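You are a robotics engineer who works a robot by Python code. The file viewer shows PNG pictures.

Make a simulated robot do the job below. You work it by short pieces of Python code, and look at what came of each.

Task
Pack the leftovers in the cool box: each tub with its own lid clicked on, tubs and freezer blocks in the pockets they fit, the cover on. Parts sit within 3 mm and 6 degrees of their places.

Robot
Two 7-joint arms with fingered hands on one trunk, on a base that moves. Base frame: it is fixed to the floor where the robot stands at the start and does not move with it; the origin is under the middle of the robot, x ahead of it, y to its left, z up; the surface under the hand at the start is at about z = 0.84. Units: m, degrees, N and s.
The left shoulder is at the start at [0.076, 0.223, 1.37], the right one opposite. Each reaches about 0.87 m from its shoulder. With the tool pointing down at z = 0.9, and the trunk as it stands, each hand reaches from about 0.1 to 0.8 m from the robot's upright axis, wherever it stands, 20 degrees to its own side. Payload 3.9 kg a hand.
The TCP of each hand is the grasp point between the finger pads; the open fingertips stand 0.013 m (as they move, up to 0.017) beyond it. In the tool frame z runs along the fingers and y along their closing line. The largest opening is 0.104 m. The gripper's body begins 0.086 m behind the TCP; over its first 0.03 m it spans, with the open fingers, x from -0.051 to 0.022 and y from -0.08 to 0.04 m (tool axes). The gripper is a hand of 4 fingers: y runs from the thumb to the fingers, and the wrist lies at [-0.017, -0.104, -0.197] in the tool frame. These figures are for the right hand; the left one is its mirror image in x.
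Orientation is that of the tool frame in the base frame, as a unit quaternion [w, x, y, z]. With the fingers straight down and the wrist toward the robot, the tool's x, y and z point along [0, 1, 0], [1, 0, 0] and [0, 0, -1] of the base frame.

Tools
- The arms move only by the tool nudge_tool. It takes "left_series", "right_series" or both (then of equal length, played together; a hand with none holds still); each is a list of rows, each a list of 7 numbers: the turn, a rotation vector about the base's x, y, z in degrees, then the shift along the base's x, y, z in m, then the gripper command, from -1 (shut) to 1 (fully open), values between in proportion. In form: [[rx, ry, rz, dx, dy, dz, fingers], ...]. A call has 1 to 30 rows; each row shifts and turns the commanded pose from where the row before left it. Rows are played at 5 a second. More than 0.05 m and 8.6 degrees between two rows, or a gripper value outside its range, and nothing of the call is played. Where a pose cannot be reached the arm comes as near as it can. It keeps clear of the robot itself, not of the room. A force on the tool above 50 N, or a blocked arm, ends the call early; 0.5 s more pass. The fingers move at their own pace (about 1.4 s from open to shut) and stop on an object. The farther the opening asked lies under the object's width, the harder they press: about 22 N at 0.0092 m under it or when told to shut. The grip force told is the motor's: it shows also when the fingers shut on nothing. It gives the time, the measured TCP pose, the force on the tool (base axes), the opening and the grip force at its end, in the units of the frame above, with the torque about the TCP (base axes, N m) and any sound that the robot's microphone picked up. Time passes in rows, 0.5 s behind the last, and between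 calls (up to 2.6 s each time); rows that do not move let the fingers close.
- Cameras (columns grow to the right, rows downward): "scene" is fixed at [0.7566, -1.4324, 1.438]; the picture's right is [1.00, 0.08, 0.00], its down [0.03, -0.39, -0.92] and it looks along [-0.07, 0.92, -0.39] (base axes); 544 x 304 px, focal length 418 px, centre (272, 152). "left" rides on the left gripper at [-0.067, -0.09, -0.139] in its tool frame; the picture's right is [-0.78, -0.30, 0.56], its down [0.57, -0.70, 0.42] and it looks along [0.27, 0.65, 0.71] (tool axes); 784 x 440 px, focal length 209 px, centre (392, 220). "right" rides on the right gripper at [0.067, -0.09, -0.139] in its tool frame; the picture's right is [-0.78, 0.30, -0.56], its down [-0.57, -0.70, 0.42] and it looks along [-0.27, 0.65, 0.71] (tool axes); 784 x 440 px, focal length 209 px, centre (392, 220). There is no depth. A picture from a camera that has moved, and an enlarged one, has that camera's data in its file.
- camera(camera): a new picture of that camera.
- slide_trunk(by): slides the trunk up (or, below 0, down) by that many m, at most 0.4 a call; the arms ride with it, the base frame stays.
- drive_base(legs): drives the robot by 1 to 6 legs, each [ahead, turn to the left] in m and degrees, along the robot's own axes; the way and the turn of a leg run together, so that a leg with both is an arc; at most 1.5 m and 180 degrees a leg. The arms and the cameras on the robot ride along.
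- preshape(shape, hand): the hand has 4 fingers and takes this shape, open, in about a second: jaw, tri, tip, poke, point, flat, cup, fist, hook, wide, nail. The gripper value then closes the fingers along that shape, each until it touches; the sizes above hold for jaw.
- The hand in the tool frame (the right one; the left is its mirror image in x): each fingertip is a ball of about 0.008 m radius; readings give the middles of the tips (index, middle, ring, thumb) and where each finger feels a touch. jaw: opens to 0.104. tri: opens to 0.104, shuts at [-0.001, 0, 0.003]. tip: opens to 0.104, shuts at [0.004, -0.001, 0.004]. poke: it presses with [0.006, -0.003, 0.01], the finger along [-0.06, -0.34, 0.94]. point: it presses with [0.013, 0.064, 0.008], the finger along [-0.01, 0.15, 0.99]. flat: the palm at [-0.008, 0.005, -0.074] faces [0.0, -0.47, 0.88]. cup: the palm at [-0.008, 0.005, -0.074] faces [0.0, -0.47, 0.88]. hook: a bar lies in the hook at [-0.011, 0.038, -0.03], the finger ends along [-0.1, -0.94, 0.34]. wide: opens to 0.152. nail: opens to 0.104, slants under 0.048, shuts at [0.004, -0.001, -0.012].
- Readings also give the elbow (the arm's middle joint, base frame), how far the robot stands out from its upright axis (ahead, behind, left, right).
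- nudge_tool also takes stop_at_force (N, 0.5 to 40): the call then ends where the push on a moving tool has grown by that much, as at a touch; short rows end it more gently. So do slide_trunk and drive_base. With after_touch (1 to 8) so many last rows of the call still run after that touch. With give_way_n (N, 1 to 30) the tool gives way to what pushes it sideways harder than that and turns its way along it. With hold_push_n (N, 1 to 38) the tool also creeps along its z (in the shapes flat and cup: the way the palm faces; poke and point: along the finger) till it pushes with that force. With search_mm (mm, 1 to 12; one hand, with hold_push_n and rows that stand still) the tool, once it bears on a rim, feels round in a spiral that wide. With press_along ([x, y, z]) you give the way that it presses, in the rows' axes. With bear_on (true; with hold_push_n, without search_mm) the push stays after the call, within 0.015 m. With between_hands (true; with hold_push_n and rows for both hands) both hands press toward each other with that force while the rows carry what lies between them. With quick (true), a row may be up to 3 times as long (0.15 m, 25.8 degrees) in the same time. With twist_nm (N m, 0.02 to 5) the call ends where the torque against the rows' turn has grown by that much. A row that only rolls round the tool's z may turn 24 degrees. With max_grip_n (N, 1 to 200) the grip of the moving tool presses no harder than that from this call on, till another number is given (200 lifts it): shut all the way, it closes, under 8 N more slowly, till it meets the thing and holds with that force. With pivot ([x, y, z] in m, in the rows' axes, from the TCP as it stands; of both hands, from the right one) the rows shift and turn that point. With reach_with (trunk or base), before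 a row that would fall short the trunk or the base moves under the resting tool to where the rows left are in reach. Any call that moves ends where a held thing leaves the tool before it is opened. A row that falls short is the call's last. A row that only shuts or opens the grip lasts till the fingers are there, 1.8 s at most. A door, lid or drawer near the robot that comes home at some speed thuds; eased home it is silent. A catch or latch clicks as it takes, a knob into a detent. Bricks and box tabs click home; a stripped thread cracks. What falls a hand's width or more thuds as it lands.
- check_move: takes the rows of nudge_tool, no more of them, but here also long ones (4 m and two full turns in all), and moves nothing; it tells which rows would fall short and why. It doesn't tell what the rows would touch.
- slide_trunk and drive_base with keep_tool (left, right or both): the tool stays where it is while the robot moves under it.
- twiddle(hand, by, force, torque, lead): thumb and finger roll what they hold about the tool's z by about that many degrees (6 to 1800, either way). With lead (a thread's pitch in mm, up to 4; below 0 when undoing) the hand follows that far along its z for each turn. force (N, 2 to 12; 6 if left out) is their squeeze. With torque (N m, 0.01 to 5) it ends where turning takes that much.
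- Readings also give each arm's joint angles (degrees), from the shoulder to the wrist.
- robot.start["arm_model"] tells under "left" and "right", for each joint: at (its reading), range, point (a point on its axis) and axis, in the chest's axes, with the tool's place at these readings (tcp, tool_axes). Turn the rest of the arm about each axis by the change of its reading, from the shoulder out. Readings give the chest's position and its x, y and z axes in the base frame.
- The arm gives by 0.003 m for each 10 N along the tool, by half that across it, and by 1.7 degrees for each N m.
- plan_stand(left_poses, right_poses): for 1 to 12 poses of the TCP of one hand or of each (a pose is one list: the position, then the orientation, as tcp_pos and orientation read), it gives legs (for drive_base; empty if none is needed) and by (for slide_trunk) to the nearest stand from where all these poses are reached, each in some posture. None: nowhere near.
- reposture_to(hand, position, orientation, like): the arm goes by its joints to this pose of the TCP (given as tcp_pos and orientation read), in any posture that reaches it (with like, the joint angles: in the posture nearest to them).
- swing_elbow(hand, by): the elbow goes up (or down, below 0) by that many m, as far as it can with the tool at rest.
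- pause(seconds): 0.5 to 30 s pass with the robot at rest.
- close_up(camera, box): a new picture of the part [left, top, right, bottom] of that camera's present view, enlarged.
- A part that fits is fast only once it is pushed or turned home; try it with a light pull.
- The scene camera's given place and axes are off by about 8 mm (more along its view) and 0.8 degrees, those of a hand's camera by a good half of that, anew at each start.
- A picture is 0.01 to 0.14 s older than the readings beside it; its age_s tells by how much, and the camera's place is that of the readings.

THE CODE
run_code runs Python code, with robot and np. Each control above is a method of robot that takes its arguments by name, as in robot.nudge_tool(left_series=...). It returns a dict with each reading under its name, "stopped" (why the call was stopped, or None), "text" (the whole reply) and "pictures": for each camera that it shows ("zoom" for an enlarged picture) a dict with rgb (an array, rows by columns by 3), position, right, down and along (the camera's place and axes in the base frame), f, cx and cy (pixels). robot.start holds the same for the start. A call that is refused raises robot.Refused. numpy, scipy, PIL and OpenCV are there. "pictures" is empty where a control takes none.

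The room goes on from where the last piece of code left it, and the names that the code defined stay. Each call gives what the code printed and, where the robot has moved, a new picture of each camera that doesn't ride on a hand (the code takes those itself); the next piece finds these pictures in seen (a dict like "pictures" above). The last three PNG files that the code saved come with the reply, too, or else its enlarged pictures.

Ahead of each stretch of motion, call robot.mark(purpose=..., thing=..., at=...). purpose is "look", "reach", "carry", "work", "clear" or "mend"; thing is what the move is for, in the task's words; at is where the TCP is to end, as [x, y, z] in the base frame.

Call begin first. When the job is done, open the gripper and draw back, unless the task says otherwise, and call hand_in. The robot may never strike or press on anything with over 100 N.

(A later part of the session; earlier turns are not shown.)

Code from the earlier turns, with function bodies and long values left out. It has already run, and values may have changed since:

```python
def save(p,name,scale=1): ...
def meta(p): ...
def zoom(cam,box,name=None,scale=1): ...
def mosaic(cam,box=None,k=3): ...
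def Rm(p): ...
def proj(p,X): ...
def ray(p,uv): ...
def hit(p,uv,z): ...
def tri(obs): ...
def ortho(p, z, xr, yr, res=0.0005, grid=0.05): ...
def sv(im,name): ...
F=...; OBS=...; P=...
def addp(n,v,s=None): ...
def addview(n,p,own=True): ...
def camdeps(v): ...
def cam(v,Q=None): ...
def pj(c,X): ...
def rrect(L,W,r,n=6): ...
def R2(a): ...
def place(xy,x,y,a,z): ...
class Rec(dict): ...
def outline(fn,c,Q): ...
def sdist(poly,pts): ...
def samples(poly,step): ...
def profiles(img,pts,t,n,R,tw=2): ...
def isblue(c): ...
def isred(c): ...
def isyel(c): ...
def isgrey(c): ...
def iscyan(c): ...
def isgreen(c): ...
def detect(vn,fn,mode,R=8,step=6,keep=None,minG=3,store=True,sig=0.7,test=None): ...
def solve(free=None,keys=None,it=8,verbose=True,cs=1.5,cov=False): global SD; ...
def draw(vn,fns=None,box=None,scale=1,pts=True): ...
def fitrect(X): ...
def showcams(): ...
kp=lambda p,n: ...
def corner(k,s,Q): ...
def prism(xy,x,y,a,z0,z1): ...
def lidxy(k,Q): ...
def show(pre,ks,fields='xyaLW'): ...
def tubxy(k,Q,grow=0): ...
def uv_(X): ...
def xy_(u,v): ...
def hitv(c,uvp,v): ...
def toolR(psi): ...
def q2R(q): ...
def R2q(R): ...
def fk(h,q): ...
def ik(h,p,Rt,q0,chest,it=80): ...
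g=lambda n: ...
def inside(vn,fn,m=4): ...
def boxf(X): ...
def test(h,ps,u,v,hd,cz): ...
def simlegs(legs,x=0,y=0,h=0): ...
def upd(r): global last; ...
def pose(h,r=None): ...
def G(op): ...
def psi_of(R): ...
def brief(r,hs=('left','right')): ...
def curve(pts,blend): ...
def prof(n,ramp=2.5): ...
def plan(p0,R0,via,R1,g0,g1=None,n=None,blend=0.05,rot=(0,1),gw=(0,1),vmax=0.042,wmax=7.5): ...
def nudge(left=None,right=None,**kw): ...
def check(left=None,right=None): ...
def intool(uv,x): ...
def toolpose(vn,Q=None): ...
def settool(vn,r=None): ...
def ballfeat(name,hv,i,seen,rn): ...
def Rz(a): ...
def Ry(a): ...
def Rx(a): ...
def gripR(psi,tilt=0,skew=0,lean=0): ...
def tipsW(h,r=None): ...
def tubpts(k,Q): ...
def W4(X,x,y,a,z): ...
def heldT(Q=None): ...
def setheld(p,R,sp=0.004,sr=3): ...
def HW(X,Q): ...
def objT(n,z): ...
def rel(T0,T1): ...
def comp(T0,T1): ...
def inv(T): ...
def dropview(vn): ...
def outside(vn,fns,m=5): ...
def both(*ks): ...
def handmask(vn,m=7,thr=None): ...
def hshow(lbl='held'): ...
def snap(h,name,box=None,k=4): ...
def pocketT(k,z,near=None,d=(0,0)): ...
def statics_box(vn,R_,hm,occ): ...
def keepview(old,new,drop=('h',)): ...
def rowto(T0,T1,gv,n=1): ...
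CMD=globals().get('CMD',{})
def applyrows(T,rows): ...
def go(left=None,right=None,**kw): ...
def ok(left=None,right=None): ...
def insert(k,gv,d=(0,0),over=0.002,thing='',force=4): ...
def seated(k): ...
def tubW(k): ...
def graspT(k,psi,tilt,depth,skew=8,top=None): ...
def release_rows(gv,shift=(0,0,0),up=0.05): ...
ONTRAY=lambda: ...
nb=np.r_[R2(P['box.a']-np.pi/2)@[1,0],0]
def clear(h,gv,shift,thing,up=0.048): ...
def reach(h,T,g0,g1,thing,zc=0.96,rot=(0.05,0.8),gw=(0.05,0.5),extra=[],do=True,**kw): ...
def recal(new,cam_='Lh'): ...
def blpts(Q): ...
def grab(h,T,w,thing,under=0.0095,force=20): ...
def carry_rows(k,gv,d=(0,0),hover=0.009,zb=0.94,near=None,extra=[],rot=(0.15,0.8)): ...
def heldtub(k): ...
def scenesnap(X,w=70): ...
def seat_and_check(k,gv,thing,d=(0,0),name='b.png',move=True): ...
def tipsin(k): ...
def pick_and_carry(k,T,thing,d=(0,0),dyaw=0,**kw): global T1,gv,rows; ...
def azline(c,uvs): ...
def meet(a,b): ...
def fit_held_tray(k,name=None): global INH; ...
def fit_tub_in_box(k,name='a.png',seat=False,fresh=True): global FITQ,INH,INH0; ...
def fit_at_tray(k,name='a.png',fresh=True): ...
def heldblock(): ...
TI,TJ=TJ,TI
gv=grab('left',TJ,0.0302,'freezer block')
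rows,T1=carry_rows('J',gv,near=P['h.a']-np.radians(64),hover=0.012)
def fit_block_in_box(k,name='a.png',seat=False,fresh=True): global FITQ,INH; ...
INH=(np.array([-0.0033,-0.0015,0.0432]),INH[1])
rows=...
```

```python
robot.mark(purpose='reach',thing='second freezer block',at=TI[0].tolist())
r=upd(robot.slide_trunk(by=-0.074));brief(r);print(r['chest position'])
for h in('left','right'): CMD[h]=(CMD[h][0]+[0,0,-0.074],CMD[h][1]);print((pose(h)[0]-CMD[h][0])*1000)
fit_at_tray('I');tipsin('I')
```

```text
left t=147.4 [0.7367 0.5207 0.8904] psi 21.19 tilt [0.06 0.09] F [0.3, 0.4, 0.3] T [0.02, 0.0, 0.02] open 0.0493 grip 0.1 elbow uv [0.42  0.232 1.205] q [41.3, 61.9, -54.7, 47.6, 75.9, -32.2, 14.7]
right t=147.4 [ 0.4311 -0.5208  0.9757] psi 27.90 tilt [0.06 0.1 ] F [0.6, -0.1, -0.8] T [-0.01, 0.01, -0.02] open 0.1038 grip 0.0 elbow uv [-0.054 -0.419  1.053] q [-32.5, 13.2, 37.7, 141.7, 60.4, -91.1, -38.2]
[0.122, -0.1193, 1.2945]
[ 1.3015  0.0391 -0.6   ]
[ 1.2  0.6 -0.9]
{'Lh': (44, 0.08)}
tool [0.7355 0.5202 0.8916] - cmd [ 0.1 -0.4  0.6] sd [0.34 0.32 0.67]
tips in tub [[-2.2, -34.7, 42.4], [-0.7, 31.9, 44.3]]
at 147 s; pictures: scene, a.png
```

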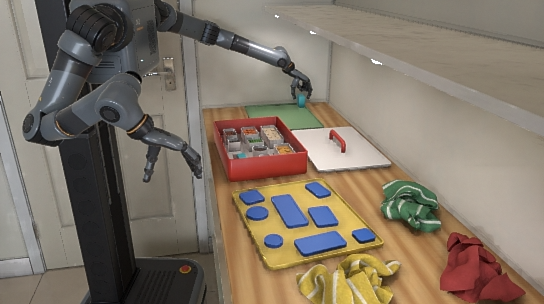

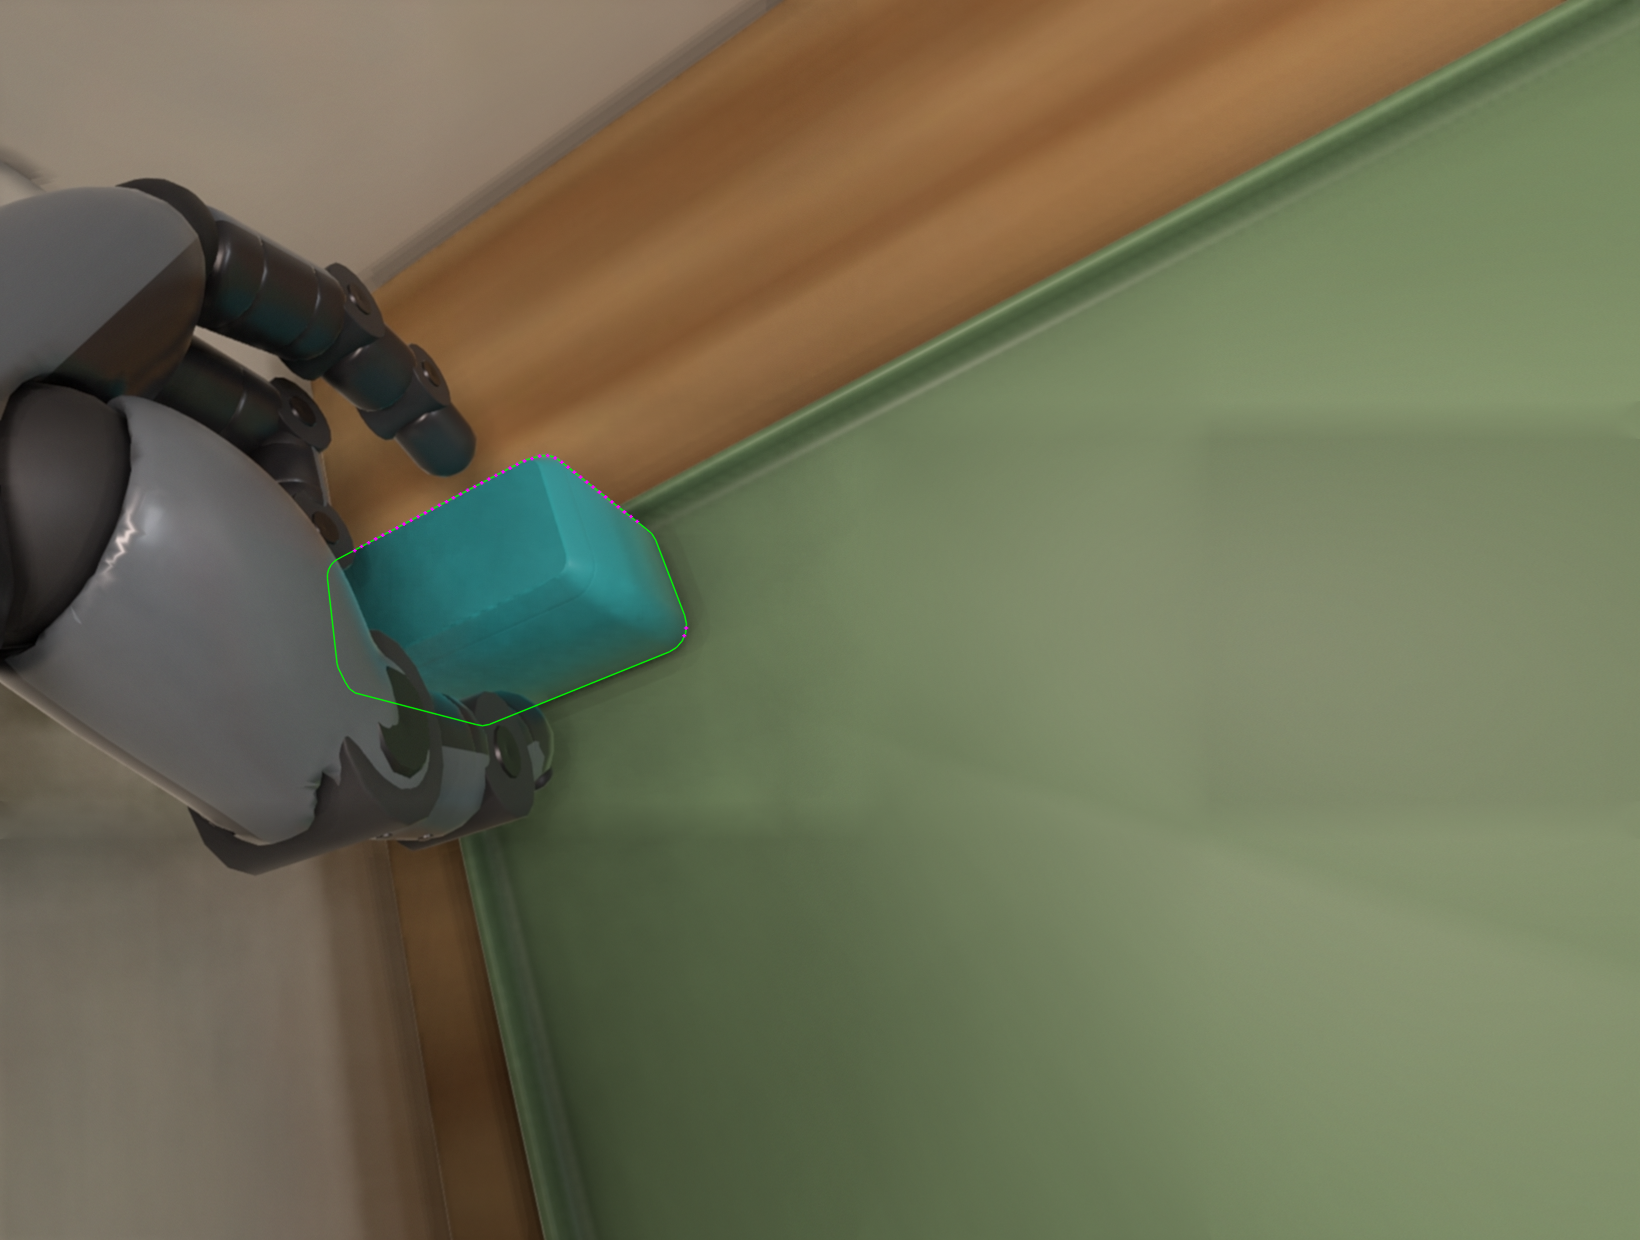

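```python
gv=grab('left',TI,0.0302,'second freezer block');fit_held_tray('I','b.png')
INH=(INH[0],INH[1]@Rz(2.0))
rows,T1=carry_rows('I',gv,near=P['h.a'],hover=0.012,zb=0.935);print(len(rows),T1[0],psi_of(T1[1]))
if abs(P['h.r1'])<0.04 and abs(P['h.r2'])<0.04 and ok(rows):
    robot.mark(purpose='carry',thing='second freezer block',at=T1[0].tolist());go(rows);fit_block_in_box('I')
```

```text
correction mm [-0.1  0.4 -3. ]
left t=148.9 [0.7355 0.5203 0.8883] psi 21.19 tilt [0. 0.] F [-1.0, -1.5, 0.6] T [-0.02, -0.02, 0.05] open 0.0243 grip 12.2 elbow uv [0.421 0.23  1.205] q [41.3, 61.4, -54.7, 46.8, 76.1, -32.0, 14.2]
   > left_mean force: [-1.02, -0.61, 0.3]
   > left_touch: [[-0.007, 0.0132, 0.004], -, -, [0.001, -0.0155, 0.0024]]
   > right_mean force: [0.26, 0.05, 0.0]
   > left joints allow a turn about the tool's z of: [0.0, 0.0]
   meas-cmd mm [ 0.2 -0.8  0.3]
{'Lh': (49, 0.16)}
held [735.6 519.6 845.3] yaw 98.39 roll 0.49 pitch -0.98 sd [0.88 0.87 0.47 0.31 0.39 0.34]
in hand [-0.0015 -0.0001  0.0432]
25 [ 0.5336 -0.1447  0.9164] 29.933402318712762
every row is in reach
left fingertips at the last pose, as now bent (base frame): [[0.553, -0.143, 0.912], [0.524, -0.137, 0.969], [0.512, -0.122, 0.977], [0.514, -0.153, 0.914]]
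left t=154.3 [ 0.5342 -0.1455  0.9143] psi 29.59 tilt [-0.05 -0.77] F [0.0, -0.8, -0.8] T [0.0, 0.05, 0.01] open 0.0265 grip 13.9 elbow uv [0.44  0.051 1.116] q [48.6, 21.9, -87.0, 112.9, 16.7, -109.0, 124.1]
   > left_touch: [[-0.0077, 0.0144, 0.0042], -, -, [0.0001, -0.0148, 0.0022]]
   > left joints allow a turn about the tool's z of: [230.0, -10.0]
   meas-cmd mm [ 0.6 -0.8 -2.1]
{'Lh': (485, 0.4), 'Sh': (114, 0.68)}
held [ 535.3 -151.   871.8] yaw 109.55 roll 2.00 pitch 1.40 sd [0.1  0.14 0.15 0.18 0.14 0.15]
in hand [-0.0041 -0.0016  0.0432] tool [ 0.5344 -0.1462  0.915 ] off pocket (depth,side) mm [-1.  -4.3] above insert 10.6
at 154 s; pictures: scene, b.png, a.png
```

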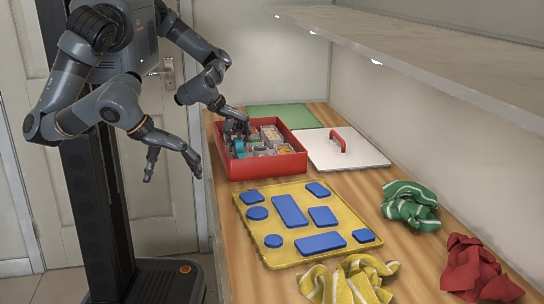

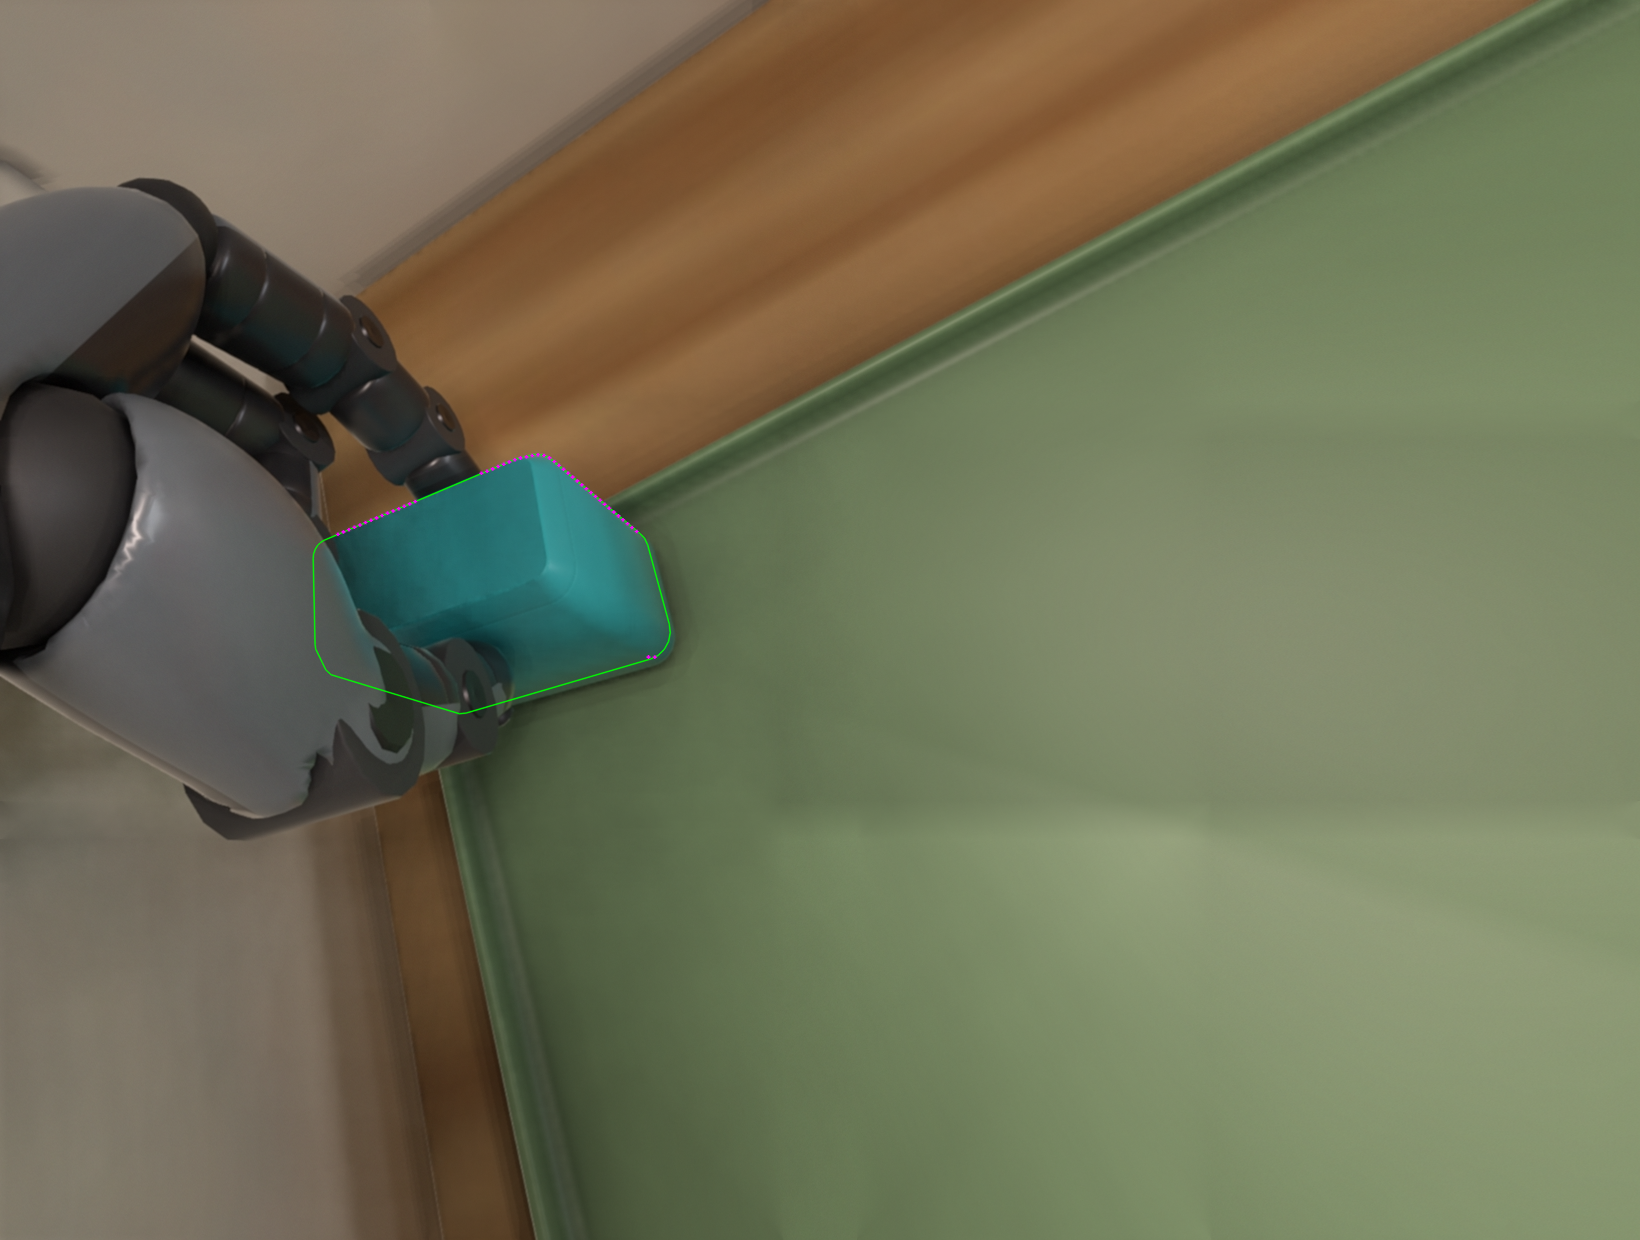

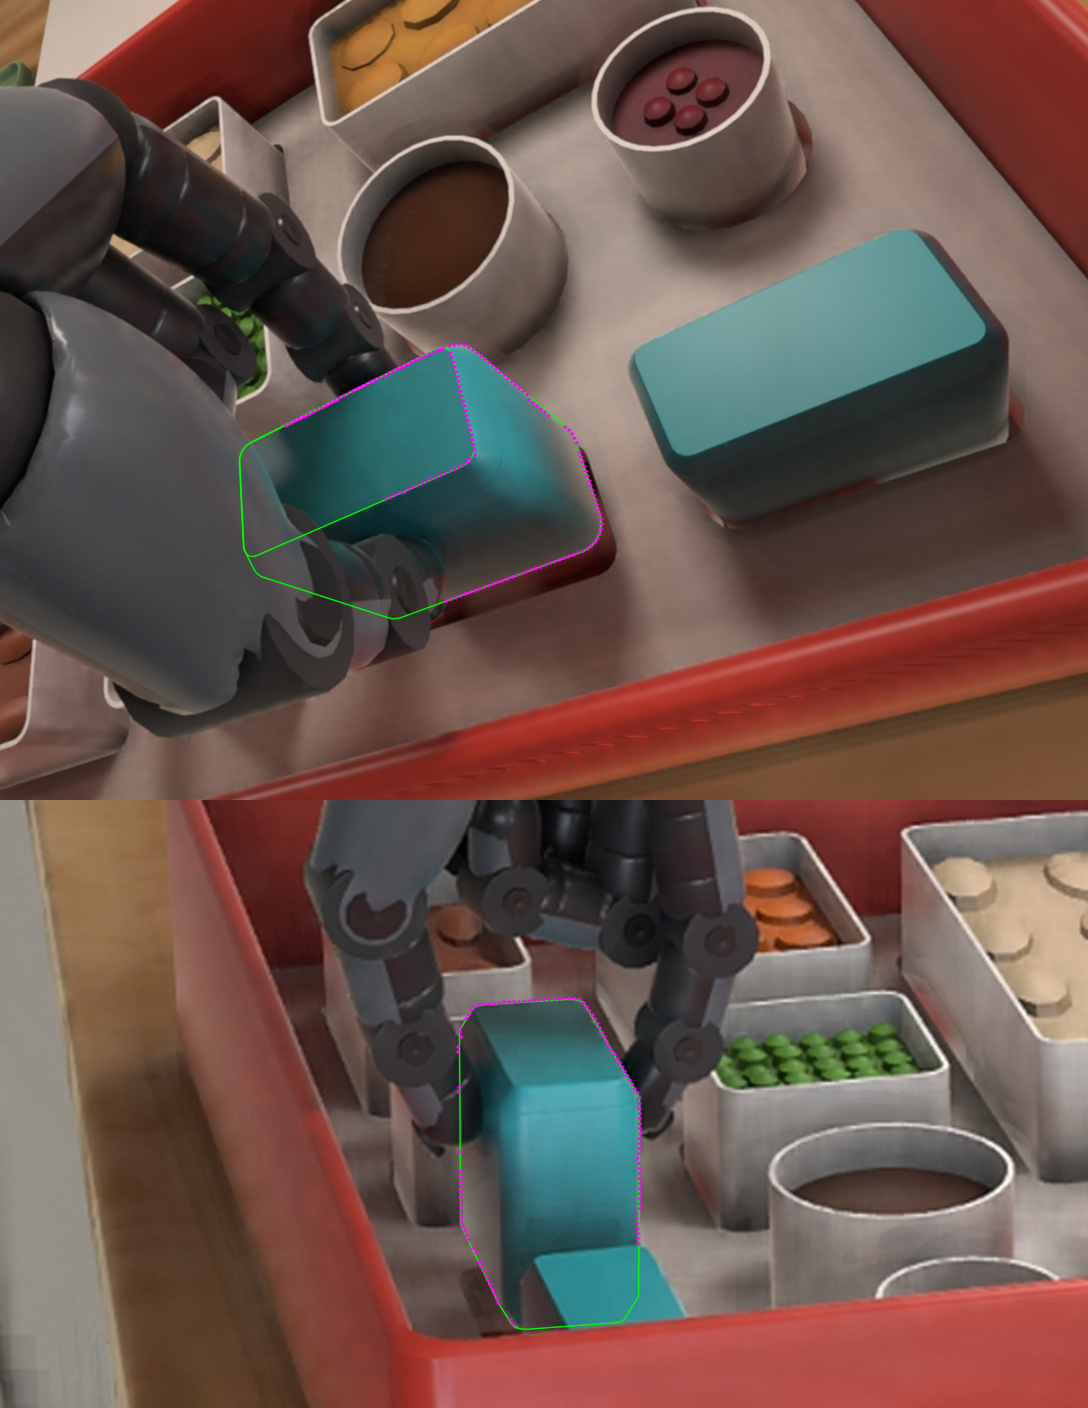

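```python
good=seat_and_check('I',gv,'second freezer block')
im=np.hstack([ortho(cam(v),z,(0.53,0.97),(-0.72,-0.25),0.0005) for v,z in(('L2',0.8546),('R2',0.8546))]);sv(im,'a.png')
show('l','ABCDEFGH')
zoom('scene',[228,182,288,216],'c.png',2);
```

```text
left t=156.0 [ 0.5324 -0.142   0.8885] psi 29.07 tilt [-2.4   0.21] F [-0.7, 0.8, -0.5] T [0.0, 0.02, 0.0] open 0.0265 grip 14.6 elbow uv [0.44  0.047 1.114] q [48.3, 21.0, -91.3, 109.3, 14.1, -107.1, 125.8]
   > left_touch: [[-0.0081, 0.0137, 0.0038], -, -, [-0.0007, -0.0146, 0.0021]]
   > left joints allow a turn about the tool's z of: [230.0, -40.0]
   meas-cmd mm [ 0.3 -0.3  0.1]
{'Lh': (382, 0.44), 'Sh': (74, 1.12)}
held [ 534.5 -145.5  845.1] yaw 109.43 roll -0.30 pitch -0.14 sd [0.21 0.26 0.15 0.22 0.28 0.19]
in hand [-0.0038 -0.0015  0.0433] tool [ 0.5324 -0.1425  0.8884] off pocket (depth,side) mm [0.1 1.2] above insert -16.1
SEATED -0.6
lA x=719.7 y=-454.6 a=111.0 L=156.0 W=59.1
lB x=800.2 y=-597.4 a=25.4 L=116.1 W=58.9
lC x=809.4 y=-478.2 a=107.8 L=87.9 W=59.0
lD x=612.0 y=-393.9 a=32.2 L=59.2 W=59.0
lE x=637.3 y=-476.4 a=0.0 L=58.8
lF x=689.8 y=-597.2 a=0.0 L=45.8
lG x=799.5 y=-333.7 a=122.6 L=80.7 W=45.8
lH x=905.4 y=-557.9 a=24.6 L=45.9 W=45.9
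at 156 s; pictures: scene, b.png, a.png, c.png
```

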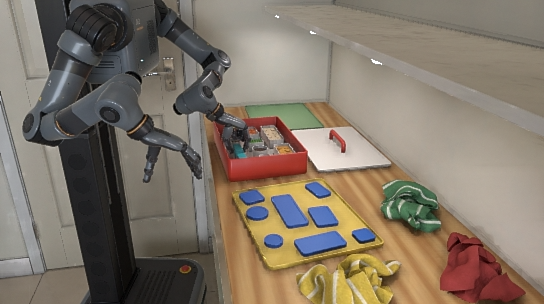

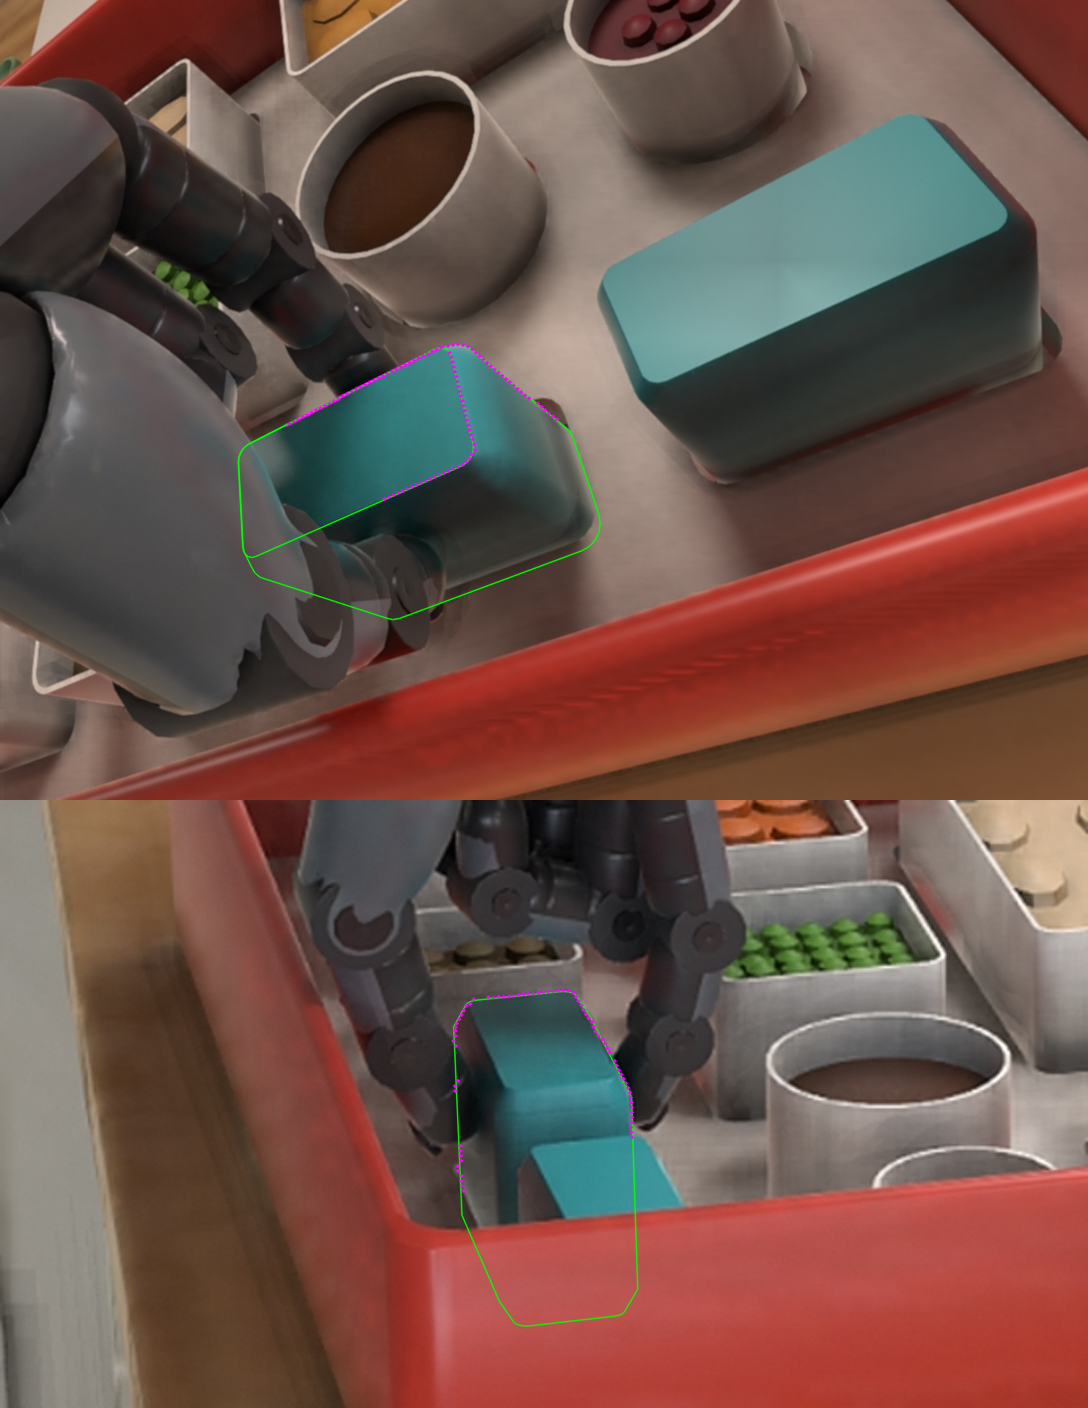

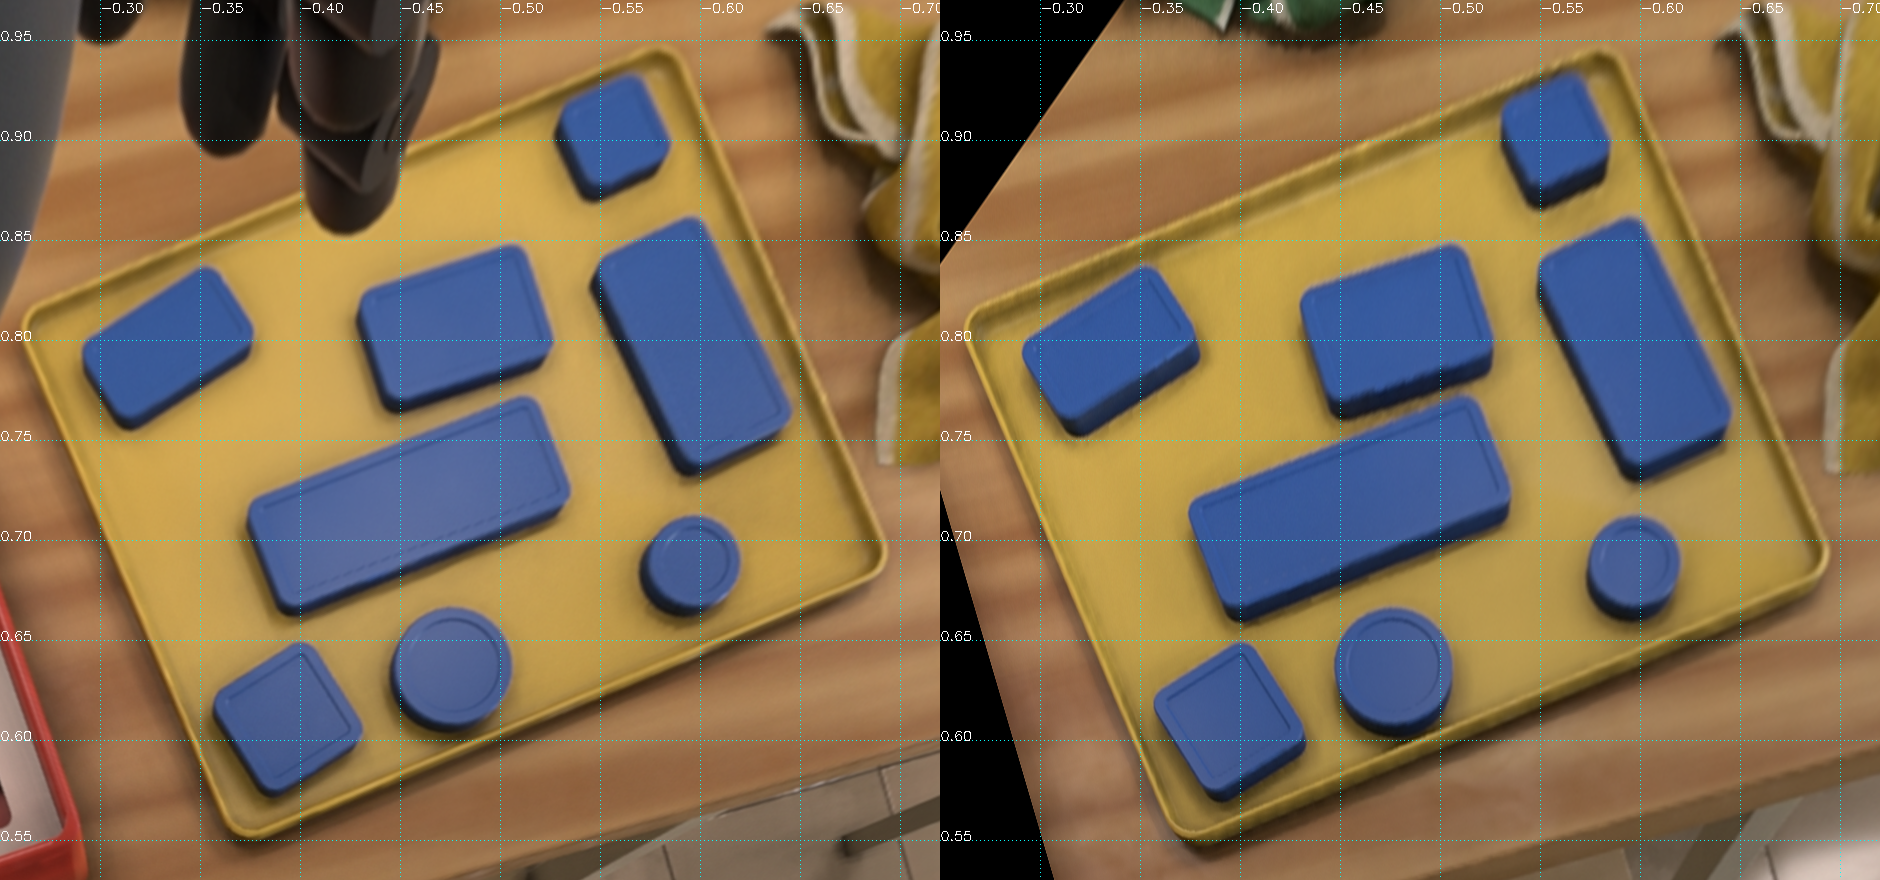

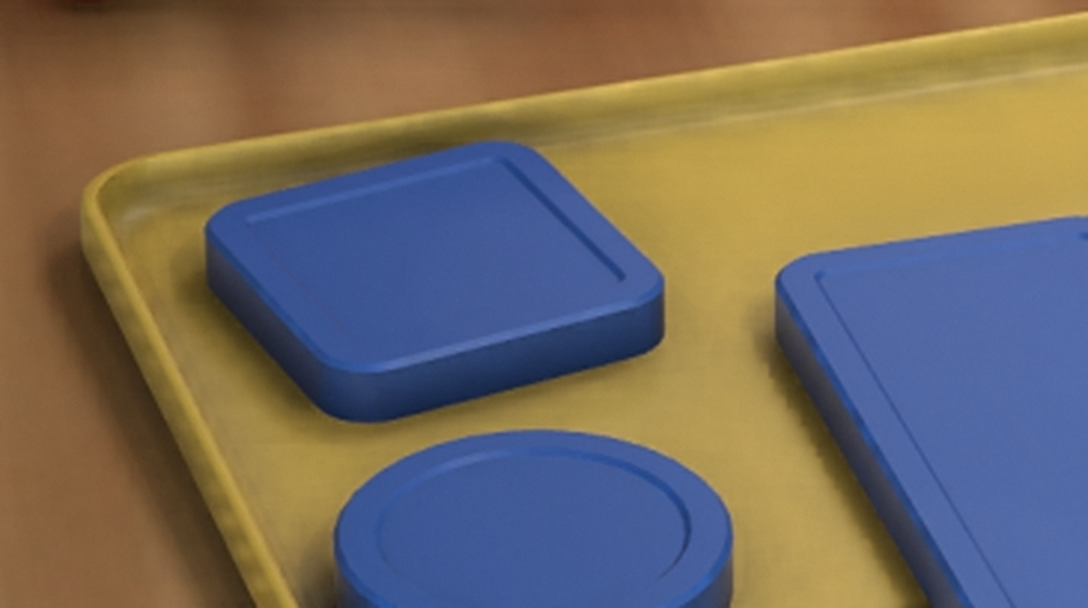

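```python
addp('yt.x',0.7495);addp('yt.y',-0.477);addp('yt.a',np.radians(112.5));addp('yt.L',0.352);addp('yt.W',0.290);addp('yt.r',0.016,0.005);addp('yt.z',0.854,0.003);addp('yt.t',0.003,0.002)
F['yto']=lambda Q:prism(rrect(Q['yt.L'],Q['yt.W'],Q['yt.r']),Q['yt.x'],Q['yt.y'],Q['yt.a'],Q['yt.z']-0.001,Q['yt.z'])
def farside(v):
    c=cam(v);u=pj(c,np.r_[g('yt'),0.85]);dn=pj(c,np.r_[g('yt'),0.84])-u;dn/=np.linalg.norm(dn)
    def k(p,n):
        X=hit(c,p,P['yt.z']);e=pj(c,X-[0,0,0.003])-p
        return (e*n).sum(1)<-0.3
    return k
isy=lambda c:(c[...,1]>0.735*c[...,0])&(c[...,1]>c[...,2]*1.55)
for R_ in(14,6,3):
    for v in('S0','L2','R2','L0','L3','R3'): detect(v,'yto','any',R=R_,step=10,keep=farside(v),test=lambda i,o:isy(i)&~isy(o)&(o.max(-1)>90),sig=1.2)
    solve(free=lambda k:k.startswith('yt.'),cs=R_/2.5)
print({k:round(P[k],4) for k in P if k.startswith('yt.')},np.degrees(P['yt.a']),P['ytray.z'])
for kk in list(OBS):
    if kk[1]=='yto': OBS.pop(kk)
def lidpoly(k): return place(lidxy(k,P),*g('l'+k),P[f'l{k}.a'],0)[:,:2]
def room(X,k,gone=''):
    X=np.atleast_2d(X)[:,:2]; tr=place(rrect(P['yt.L']-0.006,P['yt.W']-0.006,P['yt.r']-0.003),*g('yt'),P['yt.a'],0)[:,:2]
    d={'rim':-sdist(tr,X)}
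    for j in 'ABCDEFGH':
        if j!=k and j not in gone: d[j]=sdist(lidpoly(j),X)
    return [min(((round(v[i]*1000,1),n) for n,v in d.items())) for i in range(len(X))]
lidW=lambda k:P.get(f'l{k}.W',P[f'l{k}.L'])
for k,pds in dict(A=[21],B=[-64.6],C=[17.8],D=[32.2,-57.8],E=[20,45,55,65,-20,-40,-70],F=[20,-20,50],G=[32.6],H=[24.6,-65.4]).items():
    for pd in pds:
        e=R2(np.radians(pd))[:,0];w=lidW(k)/2+0.008;print(k,pd,'room around tip centres (index, thumb)',room([g('l'+k)+e*w,g('l'+k)-e*w],k))
ps=[('l'+k,[*g('l'+k),0.857],pd-8) for k,pd in(('A',21),('B',-64.6),('D',32),('E',-30),('F',0),('G',32.6),('H',24.6),('H',-65.4))]+[('p'+k,[*g('p'+k),z],11) for k in 'ABCFGH' for z in(0.905,0.945)]
for u,hd,cz in((0.0845,3,1.295),(0.0845,16,1.295),(0.0845,22,1.295),(0.0845,22,1.25),(0.105,16,1.295),(0.12,16,1.295),(0.105,16,1.26)): test('right',ps,u,-0.148,hd,cz)
sv(draw('S0',['yto'],box=[230,1040,1200,1640],scale=1.8),'a.png')
```

```text
{'S0': (76, 0.73), 'L2': (41, 0.75), 'R2': (77, 1.04), 'L0': (26, 0.95), 'L3': (37, 1.04), 'R3': (28, 0.94)}
{'S0': (81, 0.62), 'L2': (39, 0.53), 'R2': (73, 0.92), 'L0': (29, 0.62), 'L3': (32, 0.62), 'R3': (28, 0.64)}
{'S0': (81, 0.22), 'L2': (41, 0.4), 'R2': (67, 0.61), 'L0': (24, 0.31), 'L3': (32, 0.35), 'R3': (26, 0.43)}
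{'yt.x': np.float64(0.7514), 'yt.y': np.float64(-0.4761), 'yt.a': np.float64(1.9677), 'yt.L': np.float64(0.3573), 'yt.W': np.float64(0.2879), 'yt.r': np.float64(0.0155), 'yt.z': np.float64(0.8527), 'yt.t': 0.003} 112.74276802715525 0.8452718031461447
A 21 room around tip centres (index, thumb) [(np.float64(17.5), 'C'), (np.float64(18.7), 'E')]
B -64.6 room around tip centres (index, thumb) [(np.float64(7.5), 'rim'), (np.float64(39.7), 'C')]
C 17.8 room around tip centres (index, thumb) [(np.float64(50.9), 'rim'), (np.float64(8.2), 'A')]
D 32.2 room around tip centres (index, thumb) [(np.float64(30.9), 'A'), (np.float64(7.2), 'rim')]
D -57.8 room around tip centres (index, thumb) [(np.float64(21.6), 'E'), (np.float64(8.9), 'rim')]
E 20 room around tip centres (index, thumb) [(np.float64(17.8), 'A'), (np.float64(-1.7), 'rim')]
E 45 room around tip centres (index, thumb) [(np.float64(21.0), 'A'), (np.float64(1.0), 'rim')]
E 55 room around tip centres (index, thumb) [(np.float64(24.2), 'A'), (np.float64(4.0), 'rim')]
E 65 room around tip centres (index, thumb) [(np.float64(28.3), 'A'), (np.float64(7.9), 'rim')]
E -20 room around tip centres (index, thumb) [(np.float64(27.0), 'A'), (np.float64(8.1), 'rim')]
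E -40 room around tip centres (index, thumb) [(np.float64(37.1), 'A'), (np.float64(18.5), 'rim')]
E -70 room around tip centres (index, thumb) [(np.float64(33.8), 'rim'), (np.float64(17.2), 'D')]
F 20 room around tip centres (index, thumb) [(np.float64(22.3), 'B'), (np.float64(6.5), 'rim')]
F -20 room around tip centres (index, thumb) [(np.float64(20.4), 'B'), (np.float64(14.7), 'rim')]
F 50 room around tip centres (index, thumb) [(np.float64(36.9), 'B'), (np.float64(9.9), 'rim')]
G 32.6 room around tip centres (index, thumb) [(np.float64(11.1), 'rim'), (np.float64(58.7), 'A')]
H 24.6 room around tip centres (index, thumb) [(np.float64(-0.4), 'rim'), (np.float64(23.0), 'B')]
H -65.4 room around tip centres (index, thumb) [(np.float64(9.7), 'rim'), (np.float64(31.5), 'rim')]
right 0.0845 -0.148 3 1.295 ['lH/0.86/16 e0.068 m22', 'lH/0.86/-73 e0.065 m14']
right 0.0845 -0.148 16 1.295 ['lH/0.86/16 e0.036 m26', 'lH/0.86/-73 e0.023 m11']
right 0.0845 -0.148 22 1.295 ['lH/0.86/16 e0.024 m8', 'lH/0.86/-73 e0.010 m11']
right 0.0845 -0.148 22 1.25 ['lH/0.86/16 e0.001 m18', 'pF/0.94/11 e0.000 m6', 'pH/0.94/11 e0.000 m6']
right 0.105 -0.148 16 1.295 ['lH/0.86/16 e0.017 m9', 'lH/0.86/-73 e0.003 m17']
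right 0.12 -0.148 16 1.295 ['lH/0.86/16 e0.002 m18', 'pF/0.94/11 e0.000 m9']
right 0.105 -0.148 16 1.26 ['pF/0.94/11 e0.000 m7', 'pH/0.94/11 e0.000 m9']
at 156 s; pictures: a.png
```

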